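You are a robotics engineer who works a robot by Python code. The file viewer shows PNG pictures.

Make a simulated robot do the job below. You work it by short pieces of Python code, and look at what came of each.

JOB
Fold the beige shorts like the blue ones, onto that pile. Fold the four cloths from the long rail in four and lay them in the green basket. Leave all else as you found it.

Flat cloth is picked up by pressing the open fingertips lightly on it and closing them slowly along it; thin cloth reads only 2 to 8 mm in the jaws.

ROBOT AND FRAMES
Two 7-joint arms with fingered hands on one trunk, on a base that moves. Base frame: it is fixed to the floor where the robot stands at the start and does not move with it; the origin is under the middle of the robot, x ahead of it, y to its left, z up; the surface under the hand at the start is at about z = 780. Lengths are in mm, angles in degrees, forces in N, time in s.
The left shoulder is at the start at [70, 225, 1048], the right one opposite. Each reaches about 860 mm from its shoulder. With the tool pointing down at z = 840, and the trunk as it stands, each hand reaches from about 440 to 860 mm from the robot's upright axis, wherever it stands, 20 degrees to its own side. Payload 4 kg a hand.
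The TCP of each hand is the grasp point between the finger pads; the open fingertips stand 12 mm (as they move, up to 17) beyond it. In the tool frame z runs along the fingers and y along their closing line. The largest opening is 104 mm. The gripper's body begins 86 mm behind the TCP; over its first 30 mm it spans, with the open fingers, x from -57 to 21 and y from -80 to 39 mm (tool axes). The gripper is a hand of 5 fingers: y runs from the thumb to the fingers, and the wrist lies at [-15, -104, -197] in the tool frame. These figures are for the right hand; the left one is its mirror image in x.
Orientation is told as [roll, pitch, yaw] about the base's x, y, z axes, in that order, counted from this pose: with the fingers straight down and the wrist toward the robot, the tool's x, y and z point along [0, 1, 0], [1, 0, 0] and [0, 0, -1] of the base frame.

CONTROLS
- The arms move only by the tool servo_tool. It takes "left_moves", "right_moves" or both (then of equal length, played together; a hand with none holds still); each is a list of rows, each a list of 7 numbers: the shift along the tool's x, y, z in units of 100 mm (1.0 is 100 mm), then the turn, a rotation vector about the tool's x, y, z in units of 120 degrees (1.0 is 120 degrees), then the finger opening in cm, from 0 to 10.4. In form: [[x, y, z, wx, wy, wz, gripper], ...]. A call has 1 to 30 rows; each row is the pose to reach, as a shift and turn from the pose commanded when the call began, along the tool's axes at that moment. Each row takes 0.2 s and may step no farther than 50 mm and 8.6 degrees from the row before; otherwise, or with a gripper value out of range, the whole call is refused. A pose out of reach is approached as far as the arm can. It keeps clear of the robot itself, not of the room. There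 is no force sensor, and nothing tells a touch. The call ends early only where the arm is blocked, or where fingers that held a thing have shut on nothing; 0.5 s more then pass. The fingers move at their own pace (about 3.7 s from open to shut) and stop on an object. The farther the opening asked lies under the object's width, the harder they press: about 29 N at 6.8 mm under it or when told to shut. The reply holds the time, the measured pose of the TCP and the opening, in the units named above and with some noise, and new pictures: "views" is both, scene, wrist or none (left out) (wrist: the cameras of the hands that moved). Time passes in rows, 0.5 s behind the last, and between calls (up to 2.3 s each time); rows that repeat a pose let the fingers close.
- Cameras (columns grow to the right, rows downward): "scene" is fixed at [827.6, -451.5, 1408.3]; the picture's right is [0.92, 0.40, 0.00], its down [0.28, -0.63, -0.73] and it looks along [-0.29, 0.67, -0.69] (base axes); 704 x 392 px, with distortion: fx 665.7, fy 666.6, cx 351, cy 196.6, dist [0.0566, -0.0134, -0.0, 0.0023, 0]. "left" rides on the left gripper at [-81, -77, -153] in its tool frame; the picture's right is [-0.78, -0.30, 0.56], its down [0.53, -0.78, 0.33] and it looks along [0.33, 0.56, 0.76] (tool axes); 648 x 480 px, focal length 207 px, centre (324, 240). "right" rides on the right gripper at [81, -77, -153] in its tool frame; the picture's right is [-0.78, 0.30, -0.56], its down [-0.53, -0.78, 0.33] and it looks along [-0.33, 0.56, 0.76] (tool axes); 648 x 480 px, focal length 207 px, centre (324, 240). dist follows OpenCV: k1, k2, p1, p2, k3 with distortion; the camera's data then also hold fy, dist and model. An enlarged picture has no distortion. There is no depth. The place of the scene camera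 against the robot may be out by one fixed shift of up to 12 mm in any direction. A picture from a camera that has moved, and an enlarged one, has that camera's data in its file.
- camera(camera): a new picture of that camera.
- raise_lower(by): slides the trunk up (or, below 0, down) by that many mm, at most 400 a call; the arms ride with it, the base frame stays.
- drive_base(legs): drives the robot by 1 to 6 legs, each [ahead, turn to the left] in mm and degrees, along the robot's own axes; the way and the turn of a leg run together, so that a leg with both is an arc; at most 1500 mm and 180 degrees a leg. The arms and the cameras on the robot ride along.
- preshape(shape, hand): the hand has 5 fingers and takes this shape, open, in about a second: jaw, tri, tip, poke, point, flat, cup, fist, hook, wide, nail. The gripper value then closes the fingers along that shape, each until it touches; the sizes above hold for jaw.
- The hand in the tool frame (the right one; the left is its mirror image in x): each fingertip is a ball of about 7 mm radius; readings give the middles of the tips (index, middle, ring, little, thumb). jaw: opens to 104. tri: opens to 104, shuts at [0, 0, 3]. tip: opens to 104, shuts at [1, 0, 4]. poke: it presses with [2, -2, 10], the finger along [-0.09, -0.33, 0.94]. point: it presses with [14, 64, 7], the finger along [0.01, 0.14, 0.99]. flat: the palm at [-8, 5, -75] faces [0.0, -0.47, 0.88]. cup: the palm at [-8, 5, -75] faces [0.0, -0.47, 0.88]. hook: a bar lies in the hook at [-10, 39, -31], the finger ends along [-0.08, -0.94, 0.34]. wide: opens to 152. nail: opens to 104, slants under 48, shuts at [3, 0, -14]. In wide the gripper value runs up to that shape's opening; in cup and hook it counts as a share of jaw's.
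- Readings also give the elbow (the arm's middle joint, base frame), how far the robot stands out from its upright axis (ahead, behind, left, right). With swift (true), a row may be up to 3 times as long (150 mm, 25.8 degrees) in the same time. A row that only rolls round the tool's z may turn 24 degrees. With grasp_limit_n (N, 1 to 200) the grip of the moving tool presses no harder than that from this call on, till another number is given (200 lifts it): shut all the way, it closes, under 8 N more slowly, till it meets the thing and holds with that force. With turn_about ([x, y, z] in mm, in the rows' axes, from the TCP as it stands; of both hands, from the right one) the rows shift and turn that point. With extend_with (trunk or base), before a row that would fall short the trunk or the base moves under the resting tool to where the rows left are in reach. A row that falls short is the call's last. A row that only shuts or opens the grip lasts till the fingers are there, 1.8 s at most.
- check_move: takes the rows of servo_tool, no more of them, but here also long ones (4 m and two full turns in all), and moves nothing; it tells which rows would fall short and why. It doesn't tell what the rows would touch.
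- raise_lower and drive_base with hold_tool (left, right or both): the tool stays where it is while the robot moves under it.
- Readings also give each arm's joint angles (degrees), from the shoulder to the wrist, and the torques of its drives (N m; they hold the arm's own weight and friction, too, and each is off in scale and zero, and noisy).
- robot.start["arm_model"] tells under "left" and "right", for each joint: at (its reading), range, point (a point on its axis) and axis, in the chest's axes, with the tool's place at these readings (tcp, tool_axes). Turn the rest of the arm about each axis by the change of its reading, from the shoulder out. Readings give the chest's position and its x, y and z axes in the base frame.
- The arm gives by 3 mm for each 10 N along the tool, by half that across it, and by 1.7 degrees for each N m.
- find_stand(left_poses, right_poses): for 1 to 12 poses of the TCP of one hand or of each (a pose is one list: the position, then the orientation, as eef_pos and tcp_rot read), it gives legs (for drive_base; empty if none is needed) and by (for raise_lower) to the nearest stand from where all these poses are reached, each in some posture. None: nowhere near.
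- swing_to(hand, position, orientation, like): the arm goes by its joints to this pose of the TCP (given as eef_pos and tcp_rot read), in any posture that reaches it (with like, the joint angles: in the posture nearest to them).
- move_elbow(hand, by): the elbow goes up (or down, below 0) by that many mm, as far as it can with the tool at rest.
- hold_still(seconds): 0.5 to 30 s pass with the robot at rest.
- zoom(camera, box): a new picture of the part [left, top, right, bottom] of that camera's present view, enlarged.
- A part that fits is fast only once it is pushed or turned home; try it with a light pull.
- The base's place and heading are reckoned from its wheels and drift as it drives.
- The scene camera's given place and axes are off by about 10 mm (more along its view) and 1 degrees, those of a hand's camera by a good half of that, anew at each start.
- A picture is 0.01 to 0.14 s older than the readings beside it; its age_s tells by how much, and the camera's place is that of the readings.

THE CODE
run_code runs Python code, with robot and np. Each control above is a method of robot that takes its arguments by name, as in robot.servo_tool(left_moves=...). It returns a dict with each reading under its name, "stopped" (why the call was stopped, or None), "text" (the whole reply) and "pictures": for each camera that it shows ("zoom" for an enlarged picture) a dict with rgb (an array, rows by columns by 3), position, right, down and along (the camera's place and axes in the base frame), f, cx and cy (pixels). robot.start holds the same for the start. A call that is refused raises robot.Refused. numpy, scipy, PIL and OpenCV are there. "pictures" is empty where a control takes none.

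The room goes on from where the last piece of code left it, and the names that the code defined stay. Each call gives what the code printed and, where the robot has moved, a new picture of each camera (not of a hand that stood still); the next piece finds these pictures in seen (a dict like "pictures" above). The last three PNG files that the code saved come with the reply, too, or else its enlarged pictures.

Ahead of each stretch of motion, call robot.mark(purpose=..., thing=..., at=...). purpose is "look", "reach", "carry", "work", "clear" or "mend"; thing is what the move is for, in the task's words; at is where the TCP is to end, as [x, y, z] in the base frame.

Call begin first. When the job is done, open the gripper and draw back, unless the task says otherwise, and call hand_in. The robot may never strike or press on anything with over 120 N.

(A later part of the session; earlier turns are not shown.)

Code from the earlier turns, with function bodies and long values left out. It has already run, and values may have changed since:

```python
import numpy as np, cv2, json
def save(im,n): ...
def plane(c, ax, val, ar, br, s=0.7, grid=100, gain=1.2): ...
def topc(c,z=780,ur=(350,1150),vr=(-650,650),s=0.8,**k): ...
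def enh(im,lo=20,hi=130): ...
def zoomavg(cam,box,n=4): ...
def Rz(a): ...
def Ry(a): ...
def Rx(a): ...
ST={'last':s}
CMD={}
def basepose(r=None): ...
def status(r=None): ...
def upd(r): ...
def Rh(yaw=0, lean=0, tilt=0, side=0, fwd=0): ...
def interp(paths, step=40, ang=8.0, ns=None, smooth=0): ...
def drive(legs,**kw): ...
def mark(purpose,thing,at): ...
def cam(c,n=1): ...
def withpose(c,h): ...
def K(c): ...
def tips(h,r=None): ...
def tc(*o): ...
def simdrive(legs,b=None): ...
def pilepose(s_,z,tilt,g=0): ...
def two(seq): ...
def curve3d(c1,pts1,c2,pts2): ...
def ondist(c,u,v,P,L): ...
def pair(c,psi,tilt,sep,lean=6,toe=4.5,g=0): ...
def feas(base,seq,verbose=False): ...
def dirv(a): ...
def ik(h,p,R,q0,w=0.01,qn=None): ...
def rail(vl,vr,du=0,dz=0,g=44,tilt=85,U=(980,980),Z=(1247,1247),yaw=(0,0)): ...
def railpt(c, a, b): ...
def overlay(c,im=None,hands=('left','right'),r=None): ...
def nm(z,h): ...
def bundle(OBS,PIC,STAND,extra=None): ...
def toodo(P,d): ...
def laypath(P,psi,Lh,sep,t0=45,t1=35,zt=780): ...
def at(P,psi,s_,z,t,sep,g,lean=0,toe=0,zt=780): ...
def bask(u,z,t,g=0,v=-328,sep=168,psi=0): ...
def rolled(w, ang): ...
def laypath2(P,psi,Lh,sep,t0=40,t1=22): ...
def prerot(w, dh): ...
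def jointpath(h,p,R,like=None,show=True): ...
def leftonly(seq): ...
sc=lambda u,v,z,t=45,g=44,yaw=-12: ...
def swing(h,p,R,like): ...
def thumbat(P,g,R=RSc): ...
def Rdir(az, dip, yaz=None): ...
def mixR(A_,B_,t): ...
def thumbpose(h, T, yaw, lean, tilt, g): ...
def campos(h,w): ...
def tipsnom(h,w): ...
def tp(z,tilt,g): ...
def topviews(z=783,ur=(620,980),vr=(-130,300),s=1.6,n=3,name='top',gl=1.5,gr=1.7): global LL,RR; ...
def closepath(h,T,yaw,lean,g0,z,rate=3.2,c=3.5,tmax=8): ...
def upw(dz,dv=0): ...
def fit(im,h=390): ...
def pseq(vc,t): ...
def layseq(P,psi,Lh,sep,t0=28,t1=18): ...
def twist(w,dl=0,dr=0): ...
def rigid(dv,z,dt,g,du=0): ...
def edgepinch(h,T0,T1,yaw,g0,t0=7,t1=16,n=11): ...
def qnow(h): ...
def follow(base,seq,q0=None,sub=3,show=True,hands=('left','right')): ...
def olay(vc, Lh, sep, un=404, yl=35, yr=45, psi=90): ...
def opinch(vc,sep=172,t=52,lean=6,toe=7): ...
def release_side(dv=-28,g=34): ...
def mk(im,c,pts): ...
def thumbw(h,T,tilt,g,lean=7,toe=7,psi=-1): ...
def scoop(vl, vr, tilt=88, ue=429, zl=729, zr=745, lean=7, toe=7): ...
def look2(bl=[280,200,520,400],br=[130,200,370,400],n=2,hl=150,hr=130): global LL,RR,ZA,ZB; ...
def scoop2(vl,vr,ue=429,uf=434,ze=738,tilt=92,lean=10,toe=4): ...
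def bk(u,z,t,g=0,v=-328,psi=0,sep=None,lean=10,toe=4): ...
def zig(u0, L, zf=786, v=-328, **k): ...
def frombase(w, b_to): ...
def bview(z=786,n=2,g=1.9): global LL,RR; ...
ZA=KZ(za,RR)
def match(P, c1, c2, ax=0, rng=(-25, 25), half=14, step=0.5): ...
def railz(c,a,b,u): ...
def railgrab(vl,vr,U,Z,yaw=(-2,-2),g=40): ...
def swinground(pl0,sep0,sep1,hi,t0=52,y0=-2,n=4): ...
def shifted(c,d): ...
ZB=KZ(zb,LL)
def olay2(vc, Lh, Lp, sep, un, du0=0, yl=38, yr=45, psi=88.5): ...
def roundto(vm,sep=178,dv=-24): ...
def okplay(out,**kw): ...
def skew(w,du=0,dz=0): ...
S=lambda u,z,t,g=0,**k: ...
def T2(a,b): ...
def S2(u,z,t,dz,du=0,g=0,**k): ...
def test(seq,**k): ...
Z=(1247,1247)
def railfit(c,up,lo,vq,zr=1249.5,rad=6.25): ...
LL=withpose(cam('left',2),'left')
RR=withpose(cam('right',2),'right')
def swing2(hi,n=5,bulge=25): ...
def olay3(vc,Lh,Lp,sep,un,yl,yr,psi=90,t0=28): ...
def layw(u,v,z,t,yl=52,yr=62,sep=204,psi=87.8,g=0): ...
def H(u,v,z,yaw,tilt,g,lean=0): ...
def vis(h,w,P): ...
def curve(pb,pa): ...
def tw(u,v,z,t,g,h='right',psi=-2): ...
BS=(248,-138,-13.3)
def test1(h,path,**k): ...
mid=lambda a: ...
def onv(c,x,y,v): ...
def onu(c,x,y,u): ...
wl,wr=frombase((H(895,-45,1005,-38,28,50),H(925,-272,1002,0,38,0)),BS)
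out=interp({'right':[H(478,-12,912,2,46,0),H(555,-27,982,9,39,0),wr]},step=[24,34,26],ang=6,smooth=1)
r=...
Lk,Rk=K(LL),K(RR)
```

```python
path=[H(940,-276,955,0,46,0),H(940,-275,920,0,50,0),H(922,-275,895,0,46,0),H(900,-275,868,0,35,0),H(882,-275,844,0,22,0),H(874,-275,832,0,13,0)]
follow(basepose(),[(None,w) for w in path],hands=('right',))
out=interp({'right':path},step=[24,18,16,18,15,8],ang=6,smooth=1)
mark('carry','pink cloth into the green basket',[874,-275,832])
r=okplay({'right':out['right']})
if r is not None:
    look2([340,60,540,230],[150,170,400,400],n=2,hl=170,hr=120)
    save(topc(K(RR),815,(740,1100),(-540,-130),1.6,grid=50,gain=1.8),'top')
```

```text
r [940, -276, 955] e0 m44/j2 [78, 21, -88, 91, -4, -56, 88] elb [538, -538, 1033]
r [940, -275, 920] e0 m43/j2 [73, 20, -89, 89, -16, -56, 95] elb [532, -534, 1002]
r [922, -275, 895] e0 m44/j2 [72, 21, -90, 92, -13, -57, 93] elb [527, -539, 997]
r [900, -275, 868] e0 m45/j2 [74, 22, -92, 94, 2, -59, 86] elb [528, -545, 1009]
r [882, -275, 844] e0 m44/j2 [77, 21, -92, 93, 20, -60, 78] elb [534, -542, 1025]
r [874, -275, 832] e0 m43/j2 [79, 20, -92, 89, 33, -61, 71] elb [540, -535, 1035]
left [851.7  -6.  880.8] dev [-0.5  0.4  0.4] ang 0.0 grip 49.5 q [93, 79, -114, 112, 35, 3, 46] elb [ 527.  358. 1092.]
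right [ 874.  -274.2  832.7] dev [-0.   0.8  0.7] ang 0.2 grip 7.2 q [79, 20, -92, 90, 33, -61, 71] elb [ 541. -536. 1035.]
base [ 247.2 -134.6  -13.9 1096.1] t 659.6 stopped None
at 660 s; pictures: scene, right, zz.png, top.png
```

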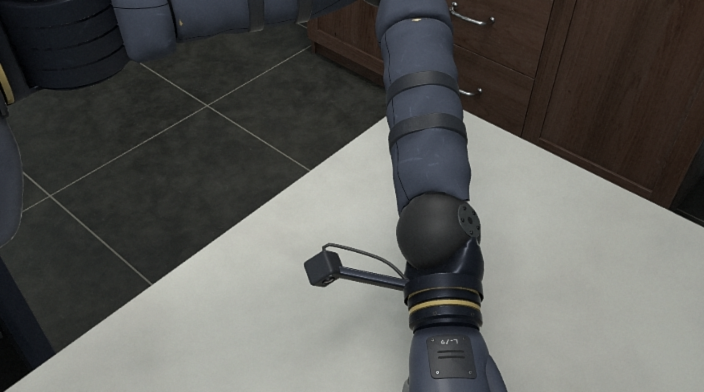

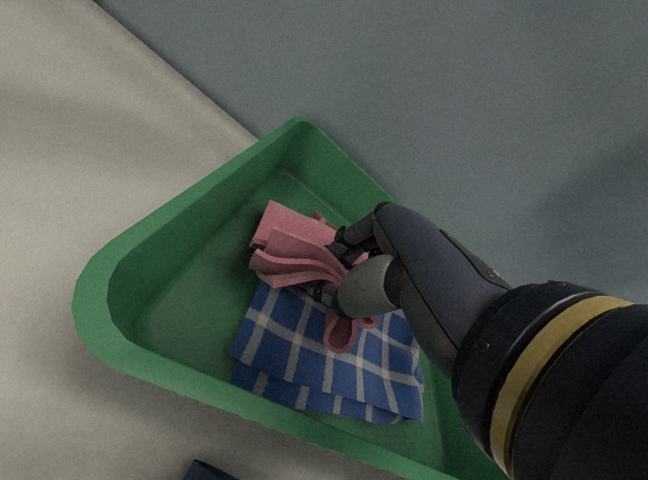

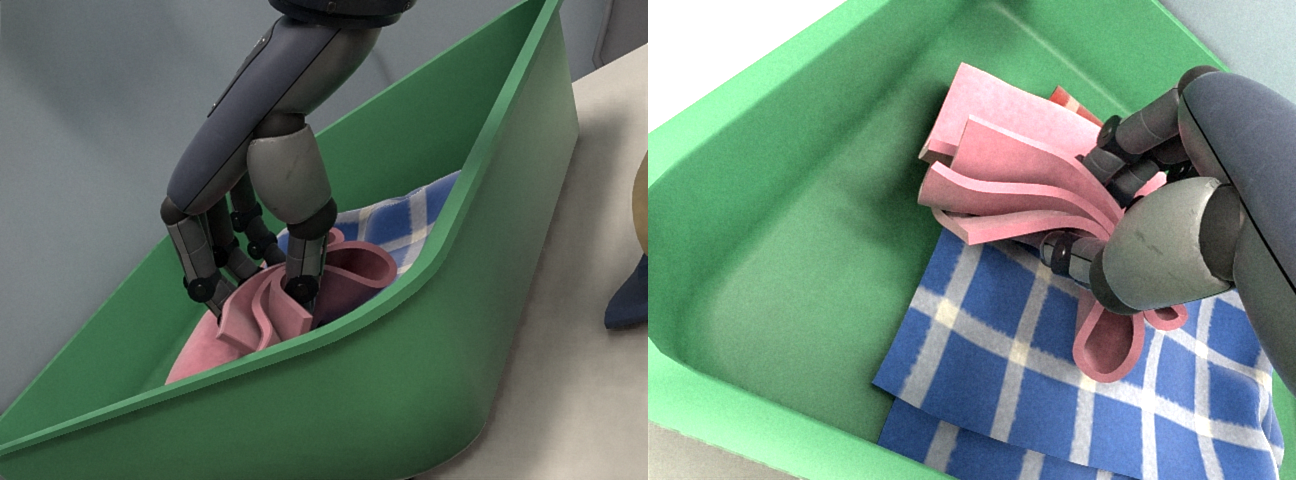

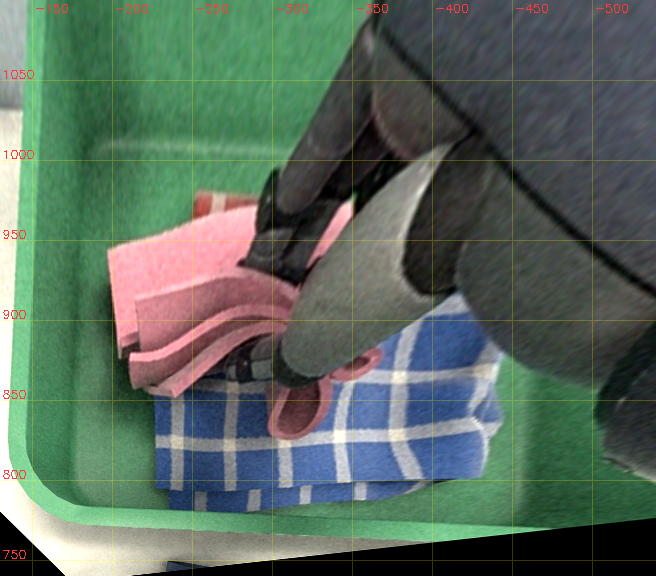

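```python
mark('clear','pink cloth',[850,-290,950])
path=[H(856,-275,834,0,4,46),H(838,-275,838,0,-4,54),H(834,-277,872,0,-2,54),H(845,-290,950,0,12,46)]
out=interp({'right':path},step=[8,8,17,28],ang=6,ns=[8,2,1,1])
r=okplay(out)
if r is not None:
    look2([340,80,520,230],[130,190,400,420],n=2,hl=170,hr=120)
    save(topc(K(RR),815,(740,1100),(-540,-130),1.9,grid=50,gain=1.8),'top')
```

```text
left [851.4  -6.3 880.9] dev [-0.8  0.1  0.5] ang 0.0 grip 49.5 q [92, 79, -114, 112, 35, 3, 46] elb [ 527.  358. 1092.]
right [ 843.9 -290.   950.8] dev [-1.1  0.   0.8] ang 0.3 grip 46.5 q [90, 25, -86, 100, 47, -71, 67] elb [ 530. -563. 1100.]
base [ 247.2 -134.6  -13.9 1096.6] t 664.3 stopped None
at 664 s; pictures: scene, right, zz.png, top.png
```

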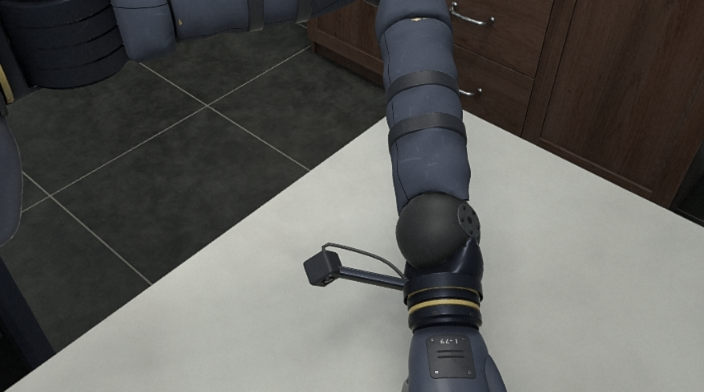

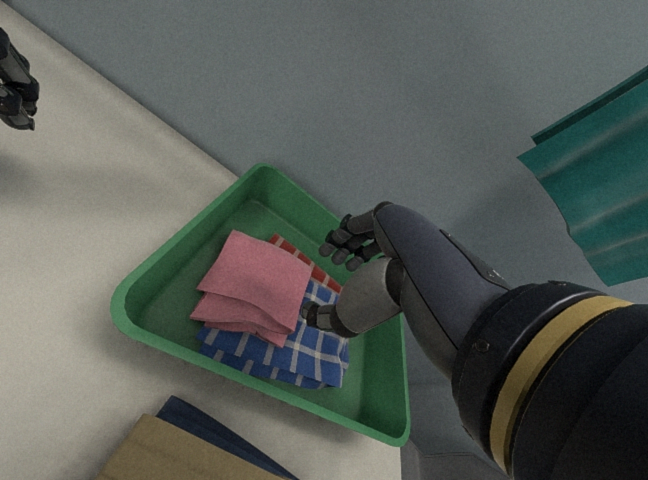

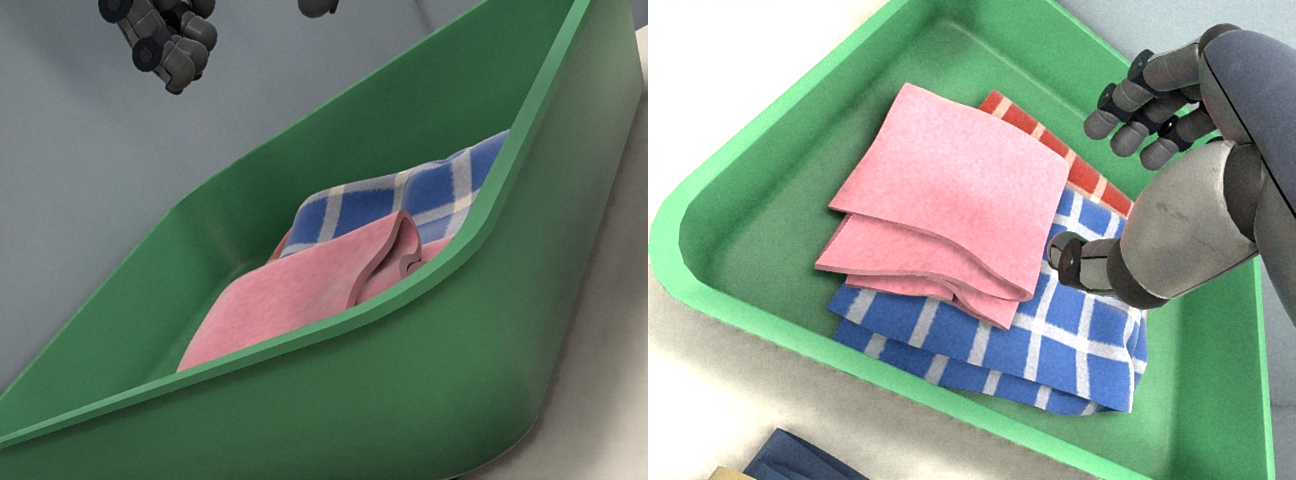

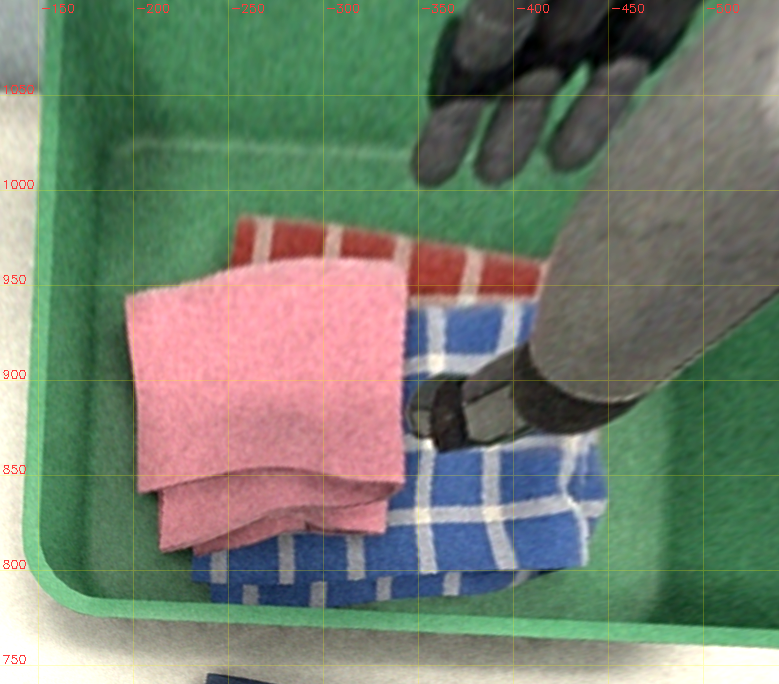

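```python
U=(970,959); vl,vr=-398,-602; YW=(-8.5,2.5)
seq=[(H(850,-115,1005,-33,48,44),H(832,-400,1040,0,35,42)),(H(866,-300,1160,-16,70,40),H(850,-535,1170,2,65,40)),rail(vl,vr,-55,0,40,83,U,Z,YW)]
follow(basepose(),seq+[rail(vl,vr,0,0,40,80,U,Z,YW),rail(vl,vr,-135,72,0,68,U,Z,YW),rail(vl,vr,-200,50,0,50,U,Z,YW)])
out=interp(two(seq),step=[40,44,34],ang=7.5,smooth=1)
print([round(np.linalg.norm(campos('left',a)-campos('right',b_))) for a,b_ in zip(out['left'],out['right'])])
mark('reach','teal cloth',[910,-500,1247])
r=okplay(out)
if r is not None:
    LL=withpose(cam('left',2),'left'); RR=withpose(cam('right',2),'right'); Lk,Rk=K(LL),K(RR)
    save(np.hstack([plane(Lk,0,958,(1080,1290),(-690,-330),1.7,50,2.4),plane(Rk,0,958,(1080,1290),(-690,-330),1.7,50,2.4)]),'pl')
```

```text
l [850, -115, 1005] e0 m15/j4 [83, 65, -89, 129, -2, -44, 89] elb [589, 313, 1077]
l [866, -300, 1160] e0 m31/j6 [91, 20, -85, 107, -14, -84, 87] elb [699, 82, 1103]
l [915, -398, 1247] e0 m21/j2 [99, -2, -89, 71, -22, -79, 93] elb [676, -44, 1146]
l [970, -398, 1247] e0 m18/j2 [100, -5, -90, 58, -19, -68, 96] elb [671, -56, 1151]
l [835, -398, 1319] e0 m19/j2 [119, -4, -89, 77, 14, -87, 85] elb [637, -43, 1257]
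l [770, -398, 1297] e0 m17/j2 [135, -6, -94, 79, 49, -89, 89] elb [581, -42, 1326]
r [832, -400, 1040] e0 m29/j4 [89, 48, -81, 115, 30, -59, 69] elb [435, -650, 1098]
r [850, -535, 1170] e0 m38/j4 [80, 62, -66, 106, 4, -27, 79] elb [357, -685, 1075]
r [904, -602, 1247] e0 m60/j4 [67, 46, -38, 82, -18, -5, 81] elb [425, -645, 1016]
r [959, -602, 1247] e0 m45/j4 [76, 39, -45, 67, -17, 0, 80] elb [467, -623, 1045]
r [824, -602, 1319] e0 m44/j1 [126, 65, -102, 92, 36, -13, 67] elb [318, -683, 1187]
r [759, -602, 1297] e0 m29/j1 [141, 70, -108, 97, 86, -33, 23] elb [275, -685, 1196]
[286, 275, 263, 250, 236, 221, 204, 186, 168, 150, 132, 120, 108, 97, 85, 74]
gap 74
left [ 915.1 -397.7 1247.8] dev [0.1 0.3 0.8] ang 0.2 grip 40.6 q [86, -4, -70, 71, -38, -72, 80] elb [ 678.  -56. 1078.]
right [ 903.1 -601.7 1247.4] dev [-0.9  0.3  0.4] ang 0.3 grip 40.9 q [68, 46, -39, 82, -23, -5, 87] elb [ 424. -648. 1019.]
base [ 247.2 -134.6  -13.9 1095.4] t 669.0 stopped None
at 669 s; pictures: scene, right, left, pl.png
```

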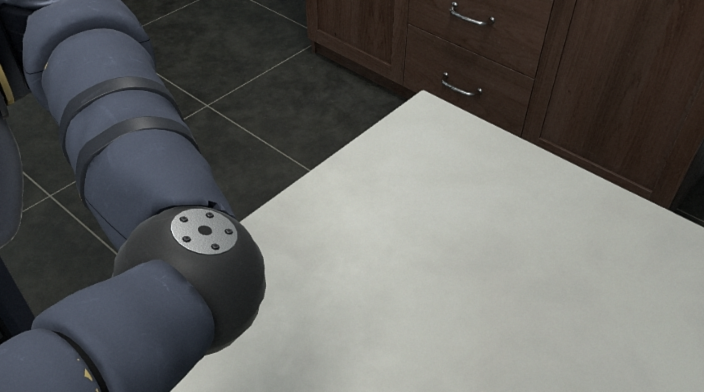

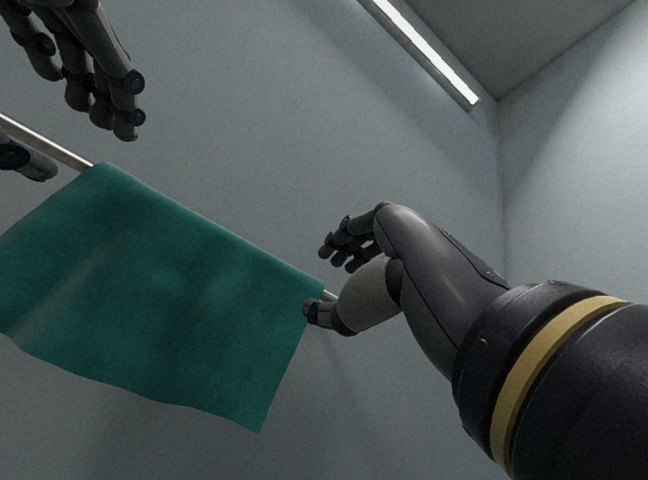

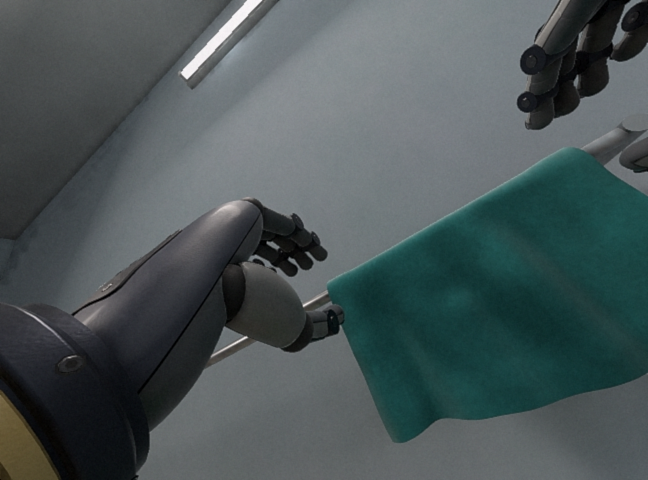

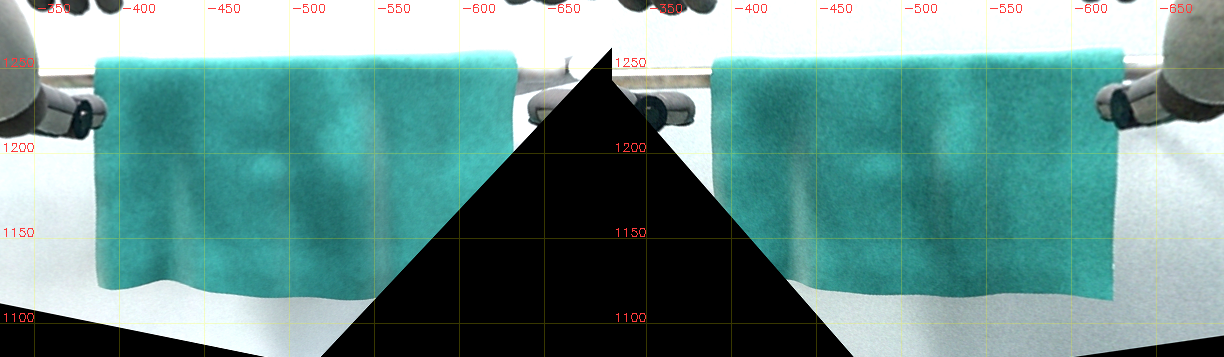

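```python
look2([290,260,370,330],[45,125,125,195],n=2); ZB1,ZA1=ZB,ZA; im1=np.hstack([enh(ZB['rgb'],0,130),enh(ZA['rgb'],0,130)])
look2([550,105,648,185],[290,258,370,328],n=2); im2=np.hstack([enh(ZB['rgb'],0,130),enh(ZA['rgb'],0,130)])
save(im1,'z1'); save(im2,'zz')
for P in [(965,-385,1247),(965,-386,1252),(955,-631,1250),(955,-631,1254)]: print(P,match(P,Lk,Rk,half=8))
```

```text
(965, -385, 1247) (np.float64(968.0), np.float64(0.89))
(965, -386, 1252) (np.float64(984.5), np.float64(0.91))
(955, -631, 1250) (np.float64(952.0), np.float64(0.82))
(955, -631, 1254) (np.float64(978.0), np.float64(0.82))
at 669 s; pictures: z1.png, zz.png
```

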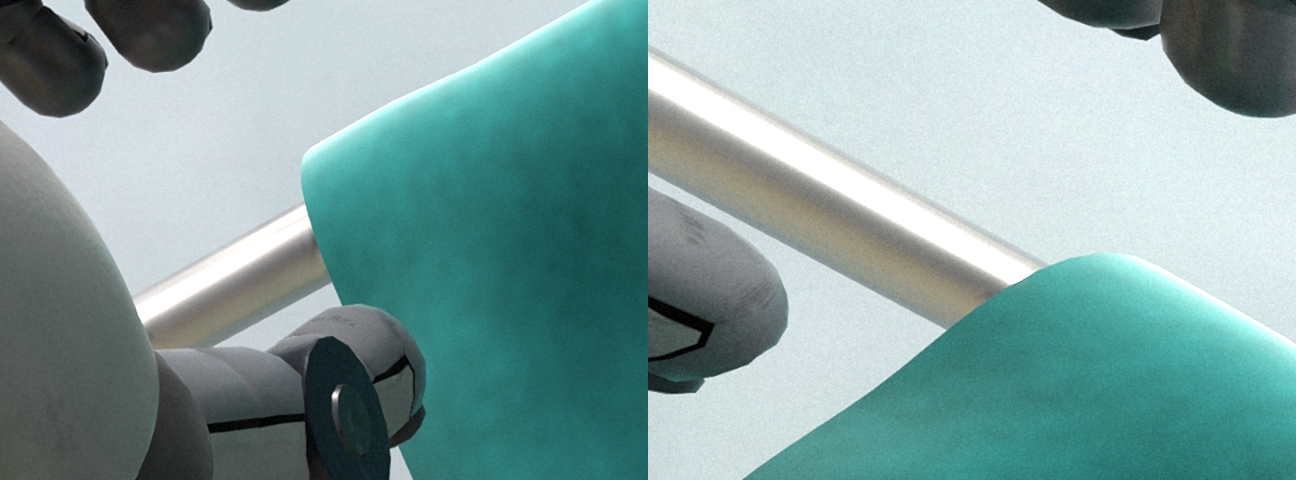

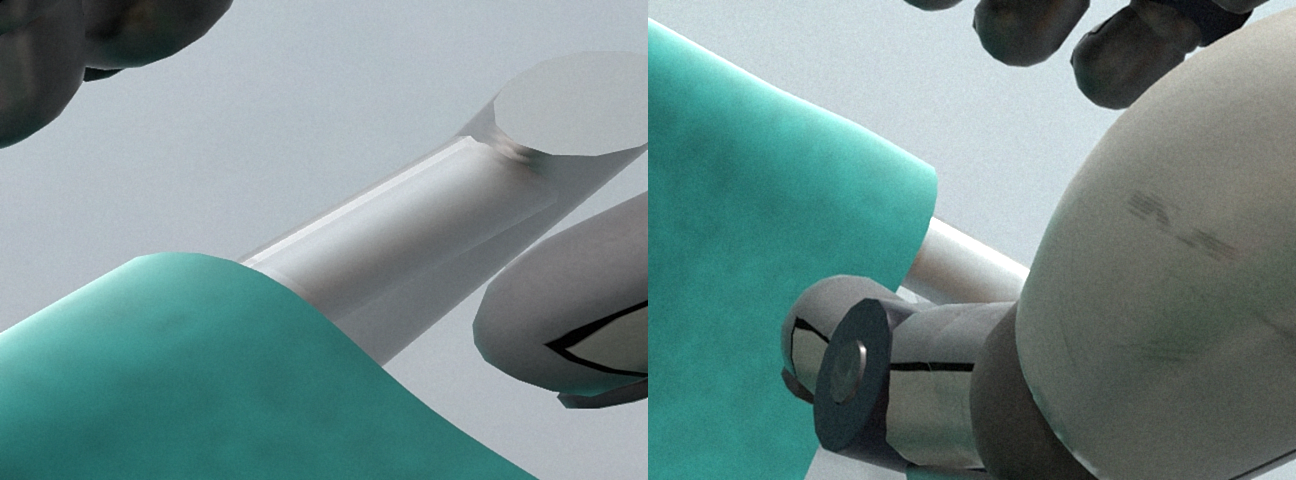

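```python
print(railfit(ZB1,[(303,202),(133,303)],[(331,284),(215,346)],-405))
print(railfit(ZA1,[(0,41),(397,265)],[(0,170),(299,329)],-405))
print(railfit(ZB,[(238,262),(455,136)],[(335,321),(555,200)],-610))
print(railfit(ZA,[(285,213),(382,268)],[(254,285),(290,305)],-610))
print(tc((ZB1,306,152),(ZA1,490,258)), tc((ZB1,304,202),(ZA1,397,265)), tc((ZB1,331,284),(ZA1,299,329)))
print(tc((ZB,135,257),(ZA,286,168)), tc((ZB,238,262),(ZA,285,213)), tc((ZB,335,321),(ZA,254,285)))
print('bracket',onu(ZB,495,110,953),onu(ZB,570,100,953))
```

```text
('byheight', [980.9, -405.0, 1249.5], 'bydia', [964.1, -405.0, 1245.4], 'spread', [15.52, 15.24])
('byheight', [976.1, -405.0, 1249.5], 'bydia', [956.9, -405.0, 1244.5], 'spread', [16.29, 16.25])
('byheight', [964.8, -610.0, 1249.5], 'bydia', [950.4, -610.0, 1245.8], 'spread', [15.87, 16.06])
('byheight', [959.5, -610.0, 1249.5], 'bydia', [945.9, -610.0, 1245.8], 'spread', [16.87, 16.86])
([975.0, -384.0, 1263.0], [0.3, 0.3]) ([968.0, -383.0, 1254.0], [0.3, 0.3]) ([969.0, -381.0, 1240.0], [0.4, 0.4])
([963.0, -631.0, 1264.0], [0.7, 0.7]) ([953.0, -630.0, 1254.0], [0.9, 0.9]) ([952.0, -629.0, 1240.0], [0.6, 0.6])
bracket [953.0, -661.0, 1254.0] [953.0, -666.0, 1251.0]
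at 669 s; pictures: none, as the robot has not moved
```

```python
U=(974.5,962); vl,vr=-405,-607; YW=(-8.5,0.5)
mark('reach','teal cloth',[968,-506,1247])
r=railgrab(vl,vr,U,Z,yaw=YW)
look2([280,200,420,320],[20,70,160,190],n=2); im1=np.hstack([enh(ZB['rgb'],0,130),enh(ZA['rgb'],0,130)])
look2([500,70,640,190],[240,200,380,320],n=2); im2=np.hstack([enh(ZB['rgb'],0,130),enh(ZA['rgb'],0,130)])
save(im1,'z1'); save(im2,'zz')
```

```text
left [ 973.9 -404.6 1248. ] dev [-0.6  0.4  1. ] ang 0.1 grip 23.1 q [96, -6, -83, 55, -25, -66, 92] elb [ 672.  -66. 1132.]
right [ 959.2 -606.7 1249.5] dev [-2.8  0.3  2.5] ang 0.3 grip 22.0 q [76, 38, -45, 67, -24, -3, 85] elb [ 469. -622. 1044.]
base [ 247.2 -134.6  -13.9 1096.5] t 672.6 stopped None
left [[979.3, -411.3, 1266.0], [982.0, -394.9, 1266.4], [982.3, -377.3, 1263.4], [971.7, -360.1, 1265.9], [973.6, -405.4, 1233.9]]
right [[966.2, -600.3, 1266.9], [965.4, -617.5, 1266.8], [962.8, -634.3, 1265.0], [949.9, -649.8, 1266.9], [957.0, -606.2, 1237.1]]
left [ 952.3 -404.5 1251.8] dev [-0.2  0.5  0.8] ang 0.0 grip 10.7 q [98, -5, -86, 61, -21, -71, 92] elb [ 673.  -58. 1145.]
right [ 938.5 -606.9 1251.9] dev [-1.5  0.1  0.9] ang 0.2 grip 11.1 q [76, 43, -47, 74, -21, -6, 86] elb [ 447. -638. 1047.]
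base [ 247.2 -134.6  -13.9 1096.2] t 675.4 stopped None
left [[957.1, -410.7, 1262.9], [958.5, -394.3, 1263.6], [958.0, -377.5, 1260.5], [949.0, -360.7, 1263.1], [952.1, -406.3, 1246.3]]
right [[944.4, -600.2, 1263.1], [943.5, -618.3, 1264.2], [940.2, -635.7, 1260.5], [928.9, -648.7, 1263.4], [939.0, -605.7, 1245.4]]
at 676 s; pictures: scene, right, left, z1.png, zz.png
```

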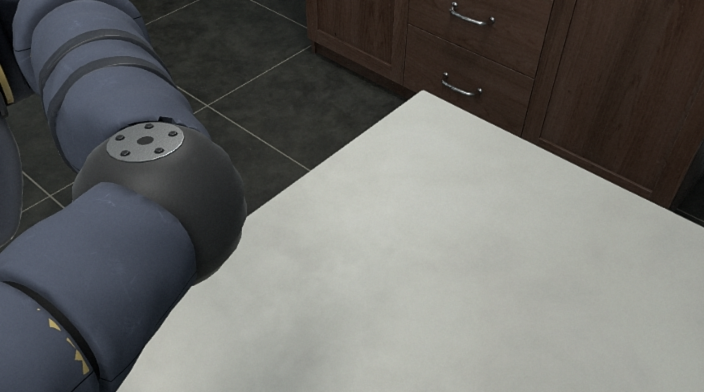

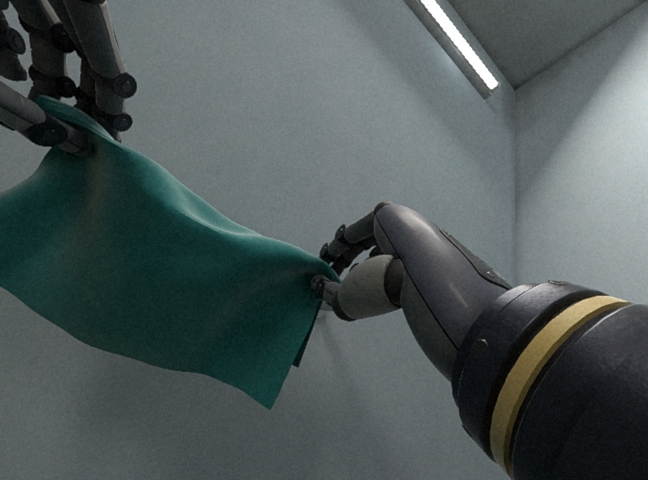

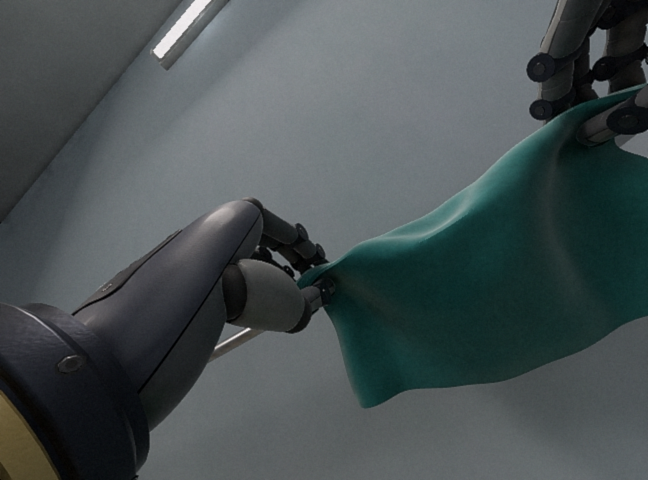

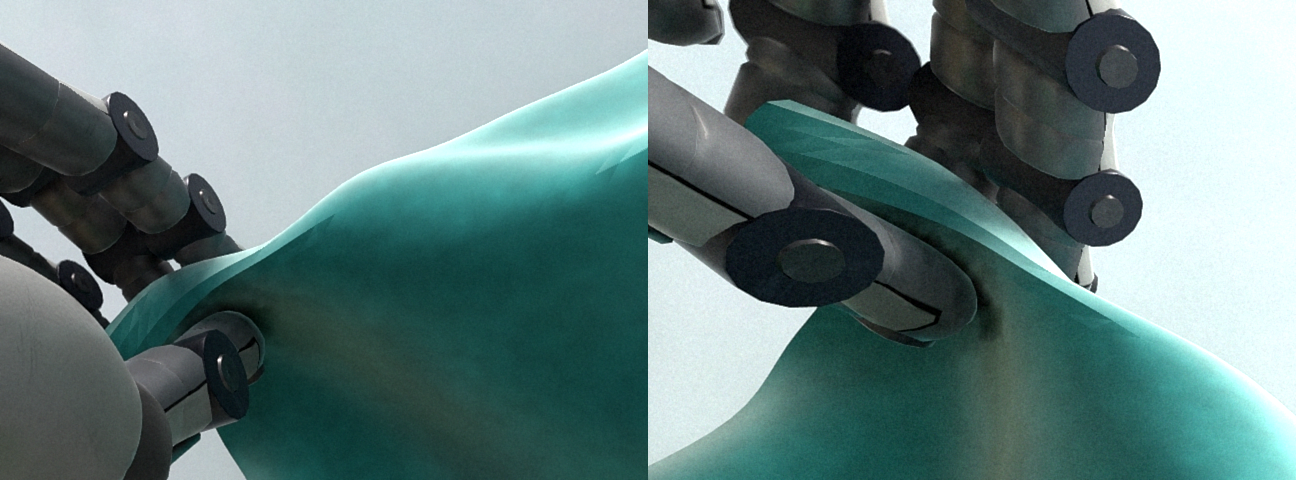

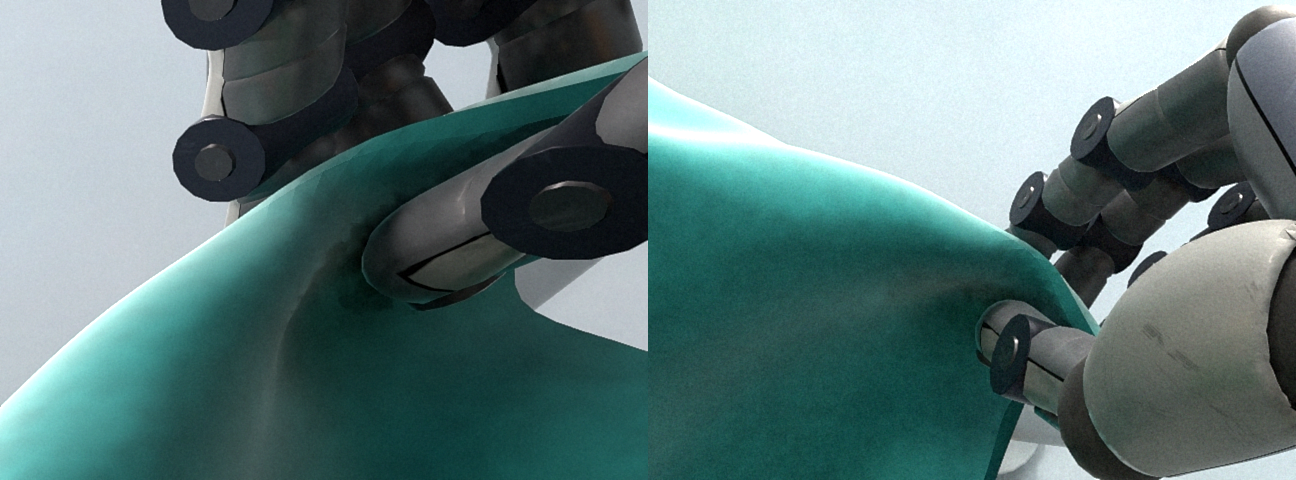

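```python
mark('carry','teal cloth',[765,-400,1280])
seq=[rail(vl,vr,-55,16,0,80,U,Z,YW),rail(vl+8,vr+8,-135,72,0,68,U,Z,YW),rail(vl+40,vr+40,-178,68,0,57,U,Z,YW),rail(vl+110,vr+110,-200,25,0,44,U,Z,YW)]
out=interp(two(seq),step=[9,22,26,26],smooth=1)
r=okplay(out,grasp_limit_n=16)
if r is not None:
    for h in ('left','right'): print(h,tips(h).round(1).tolist())
    look2([270,120,648,450],[0,120,380,450],n=1)
    simdrive([[-318,29]])
```

```text
gap 66
left [ 774.5 -295.  1272.4] dev [-0.  -0.   0.4] ang 0.2 grip 8.2 q [122, 11, -78, 100, 41, -102, 81] elb [ 651.   44. 1272.]
right [ 760.5 -496.2 1272.8] dev [-1.5  0.8  0.8] ang 0.3 grip 8.2 q [147, 60, -114, 109, 69, -42, 53] elb [ 295. -664. 1244.]
base [ 247.2 -134.6  -13.9 1096. ] t 680.4 stopped None
left [[784.8, -302.4, 1277.4], [785.9, -285.5, 1277.9], [780.7, -268.6, 1275.6], [777.7, -251.0, 1286.4], [772.3, -295.1, 1267.8]]
right [[771.7, -489.8, 1277.4], [771.7, -506.7, 1279.2], [764.8, -524.2, 1276.7], [758.0, -538.6, 1286.8], [757.1, -495.0, 1267.3]]
-67 -138 15.1
at 681 s; pictures: scene, right, left, zz.png
```

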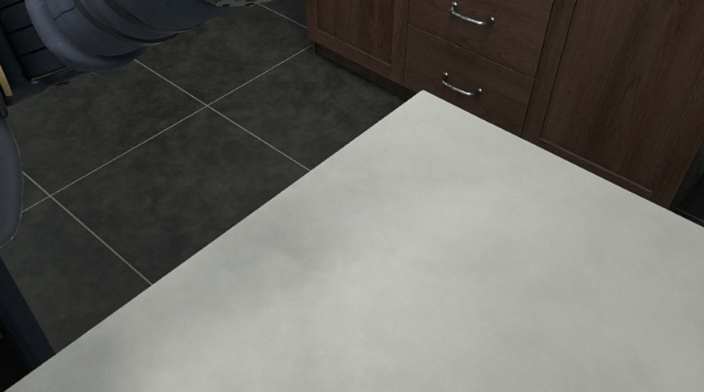

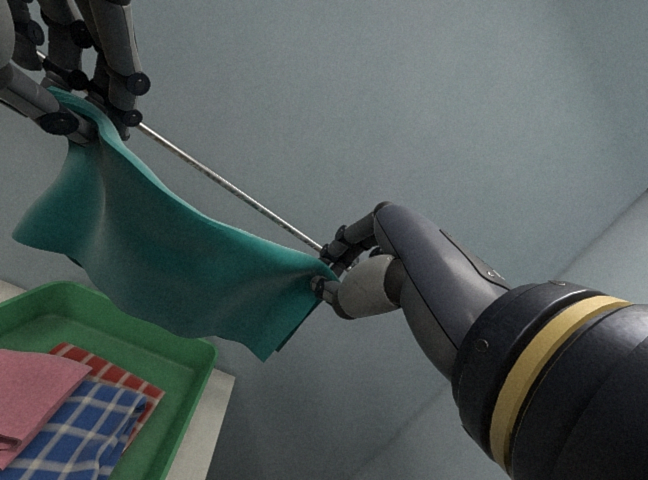

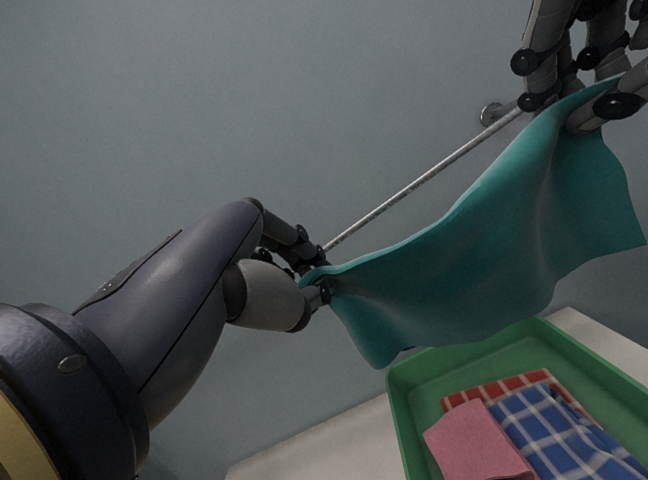

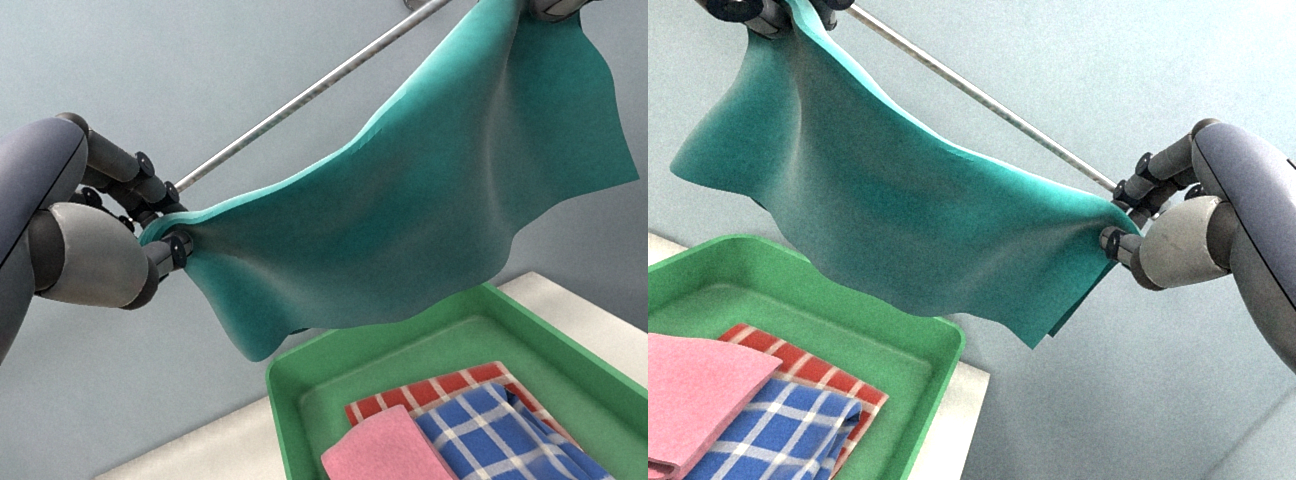

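```python
mark('carry','teal cloth',[510,-115,1272])
r=drive([[-318,29]])
b=basepose()
sep=float(np.linalg.norm(CMD['left'][0]-CMD['right'][0])); print(sep)
def layw(u,v,z,t,yl=64,yr=74,sep=204,psi=87.5,g=0):
    pl=np.array([u,v,780+z],float); pr=pl+dirv(psi-90)*sep
    return ((pl,Rz(yl)@Ry(-t)@Rh(0,0),g),(pr,Rz(yr)@Ry(-t)@Rh(0,0),g))
lay=[layw(424,205,142,28),layw(424,178,133,30),layw(424,143,122,30),layw(423,105,100,28),layw(422,70,70,25),layw(421,44,42,19),layw(420,29,22,14)]
seq=swing2(lay[0],bulge=30)+lay[1:]
follow(b,seq)
```

```text
left [ 485.4  -23.7 1272.1] dev [0. 0. 0.] ang 0.0 grip 8.2 q [122, 11, -78, 99, 41, -102, 81] elb [ 215.  213. 1272.]
right [ 569.2 -206.9 1271.9] dev [0. 0. 0.] ang 0.0 grip 8.1 q [147, 60, -114, 109, 69, -42, 53] elb [ 239. -577. 1243.]
base [ -54.7 -131.3   14.6 1096. ] t 683.7 stopped None
201.38301815197832
l [491, 22, 1202] e0 m26/j6 [140, 11, -109, 104, 60, -89, 105] elb [152, 201, 1345]
l [489, 68, 1132] e0 m27/j6 [141, 9, -120, 108, 64, -88, 118] elb [156, 194, 1344]
l [477, 114, 1062] e0 m22/j3 [135, 11, -125, 111, 63, -93, 127] elb [178, 208, 1318]
l [454, 159, 992] e0 m18/j3 [127, 13, -129, 113, 63, -97, 135] elb [198, 230, 1283]
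l [424, 205, 922] e0 m14/j6 [119, 18, -132, 114, 61, -101, 142] elb [211, 260, 1237]
l [424, 178, 913] e0 m13/j3 [118, 11, -134, 113, 64, -101, 147] elb [229, 225, 1238]
l [424, 143, 902] e0 m14/j6 [117, 4, -133, 110, 69, -101, 151] elb [244, 188, 1236]
l [423, 105, 880] e0 m13/j6 [114, -1, -131, 107, 72, -102, 153] elb [258, 160, 1218]
l [422, 70, 850] e0 m13/j6 [109, -5, -129, 102, 72, -102, 154] elb [271, 142, 1190]
l [421, 44, 822] e0 m15/j6 [104, -5, -127, 99, 72, -100, 153] elb [277, 142, 1166]
l [420, 29, 802] e0 m17/j6 [101, -4, -125, 97, 71, -98, 152] elb [280, 147, 1148]
r [613, -139, 1202] e0 m31/j3 [135, 52, -116, 102, 67, -28, 51] elb [286, -534, 1242]
r [644, -63, 1132] e0 m30/j3 [124, 41, -117, 91, 72, -16, 43] elb [334, -473, 1235]
r [657, 19, 1062] e0 m38/j3 [109, 30, -109, 78, 96, -14, 11] elb [379, -406, 1186]
r [650, 106, 992] e0 m38/j4 [92, 17, -93, 60, 109, -22, -19] elb [400, -325, 1108]
r [628, 196, 922] e0 m9/j4 [84, -4, -84, 31, 126, -33, -50] elb [374, -207, 1062]
r [628, 169, 913] e0 m20/j4 [83, 4, -88, 42, 129, -28, -50] elb [388, -251, 1056]
r [628, 134, 902] e0 m29/j4 [82, 11, -89, 51, 129, -26, -50] elb [394, -291, 1051]
r [627, 96, 880] e0 m34/j4 [81, 17, -90, 56, 128, -26, -49] elb [396, -325, 1046]
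r [626, 61, 850] e0 m36/j5 [80, 21, -92, 59, 128, -26, -50] elb [394, -349, 1038]
r [625, 35, 822] e0 m37/j4 [81, 22, -96, 59, 126, -29, -47] elb [395, -354, 1043]
r [624, 20, 802] e0 m36/j4 [82, 21, -99, 58, 125, -31, -45] elb [396, -350, 1047]
at 684 s; pictures: scene, right, left
```

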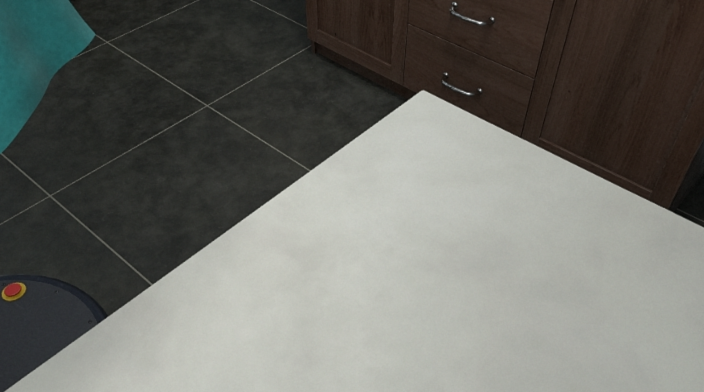

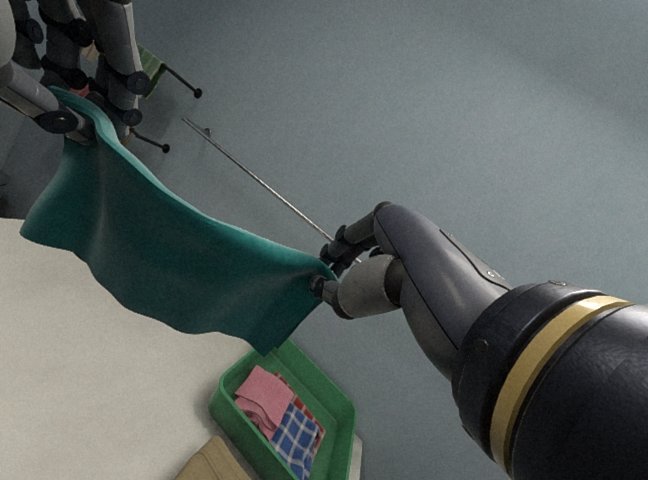

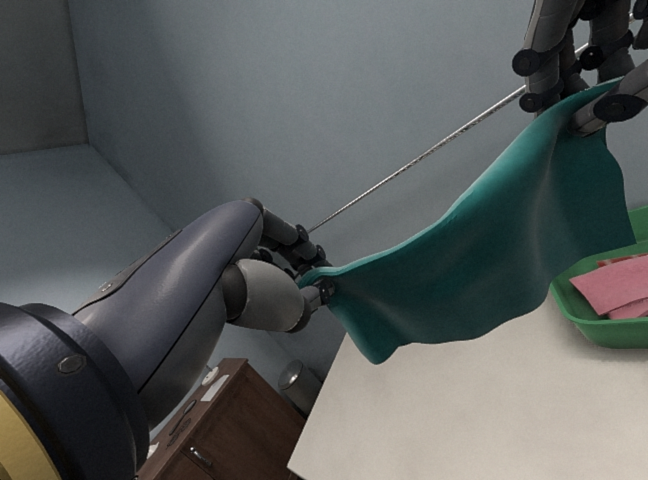

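```python
seq=swing2(layw(424,186,144,28),bulge=30)
mark('carry','teal cloth',[526,182,924])
out=interp(two(seq),step=40,ang=7,smooth=1); print(len(out['left']))
r=okplay(out)
if r is not None:
    topviews(780,(330,760),(-60,380),1.4,1,gl=1.1,gr=1.1)
    zs=zoomavg('scene',[180,110,460,310],1); save(enh(zs['rgb'],0,220),'sc')
```

```text
15
gap 64
left [422.9 186.5 924. ] dev [-1.1  0.5  0. ] ang 0.1 grip 6.0 q [114, 20, -126, 114, 59, -107, 140] elb [ 219.  267. 1214.]
right [627.9 176.7 923.8] dev [ 0.1 -0.4 -0.2] ang 0.1 grip 8.0 q [82, 0, -80, 38, 118, -33, -45] elb [ 382. -235. 1055.]
base [ -54.7 -131.3   14.6 1096.7] t 687.6 stopped None
at 688 s; pictures: scene, right, left, top.png, sc.png
```

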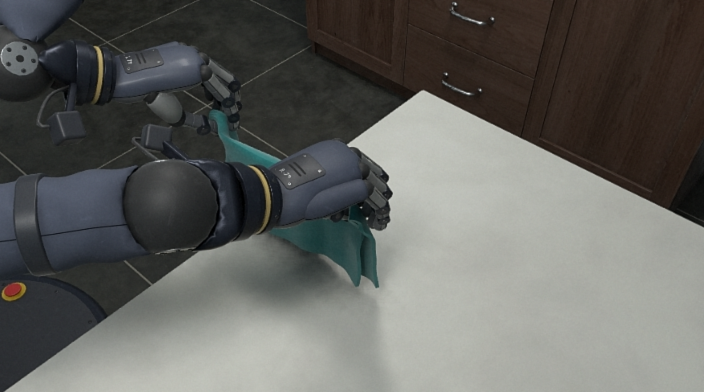

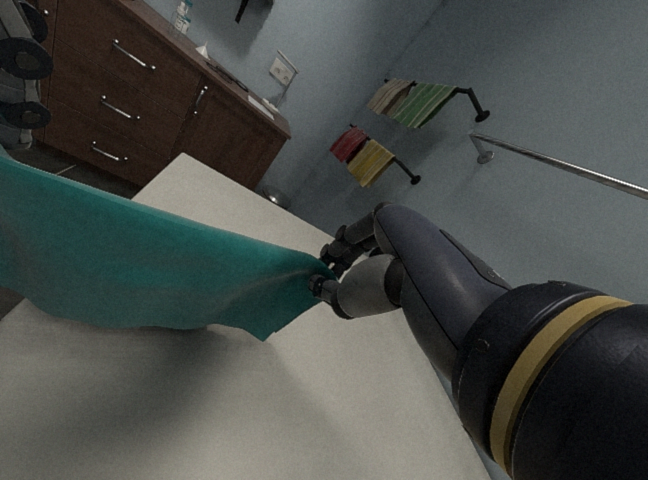

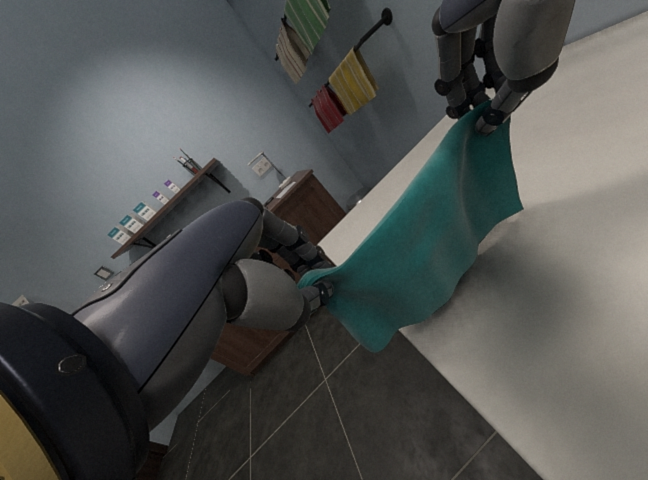

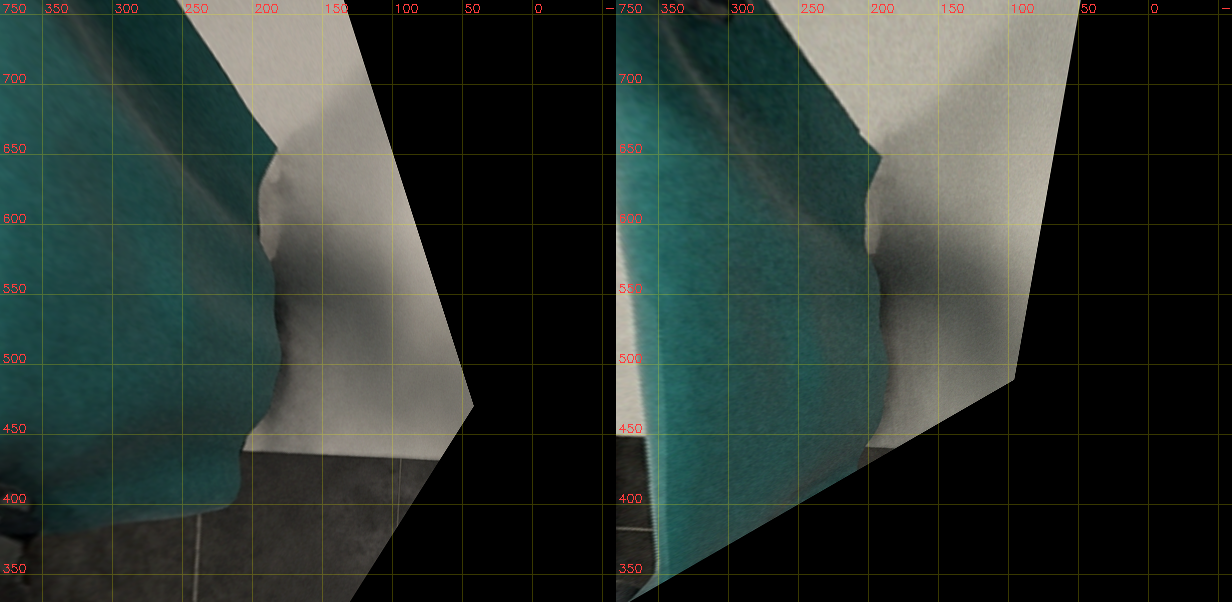

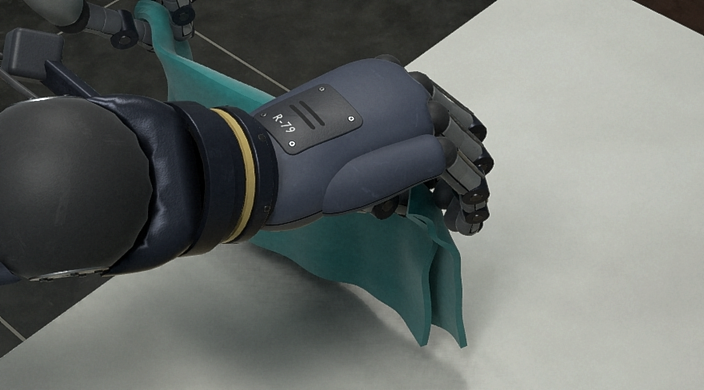

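```python
print(tc((K(LL),522,209),(K(RR),265,340)))
seq=[layw(423,160,138,30),layw(423,125,126,31),layw(422,87,103,29),layw(421,53,72,25),layw(420,27,43,19),layw(419,13,22,14)]
out=interp(two(seq),step=[13,18,23,23,20,13],smooth=1); print(len(out['left']))
mark('carry','teal cloth',[521,9,802])
r=okplay(out)
if r is not None:
    topviews(786,(330,700),(-70,260),1.9,2,gl=1.3,gr=1.3)
    zs=zoomavg('scene',[100,190,400,392],2); save(enh(zs['rgb'],0,220),'sc')
```

```text
([648.0, 186.0, 785.0], [0.7, 0.7])
15
gap 83
left [418.   13.3 802.3] dev [-1.   0.3  0.3] ang 0.2 grip 5.9 q [93, -1, -116, 97, 64, -108, 149] elb [ 283.  159. 1106.]
right [623.1   3.8 802.2] dev [ 0.3 -0.3  0.2] ang 0.3 grip 7.8 q [77, 24, -90, 60, 113, -35, -40] elb [ 392. -370. 1028.]
base [ -54.7 -131.3   14.6 1096.1] t 692.4 stopped None
at 692 s; pictures: scene, right, left, top.png, sc.png
```

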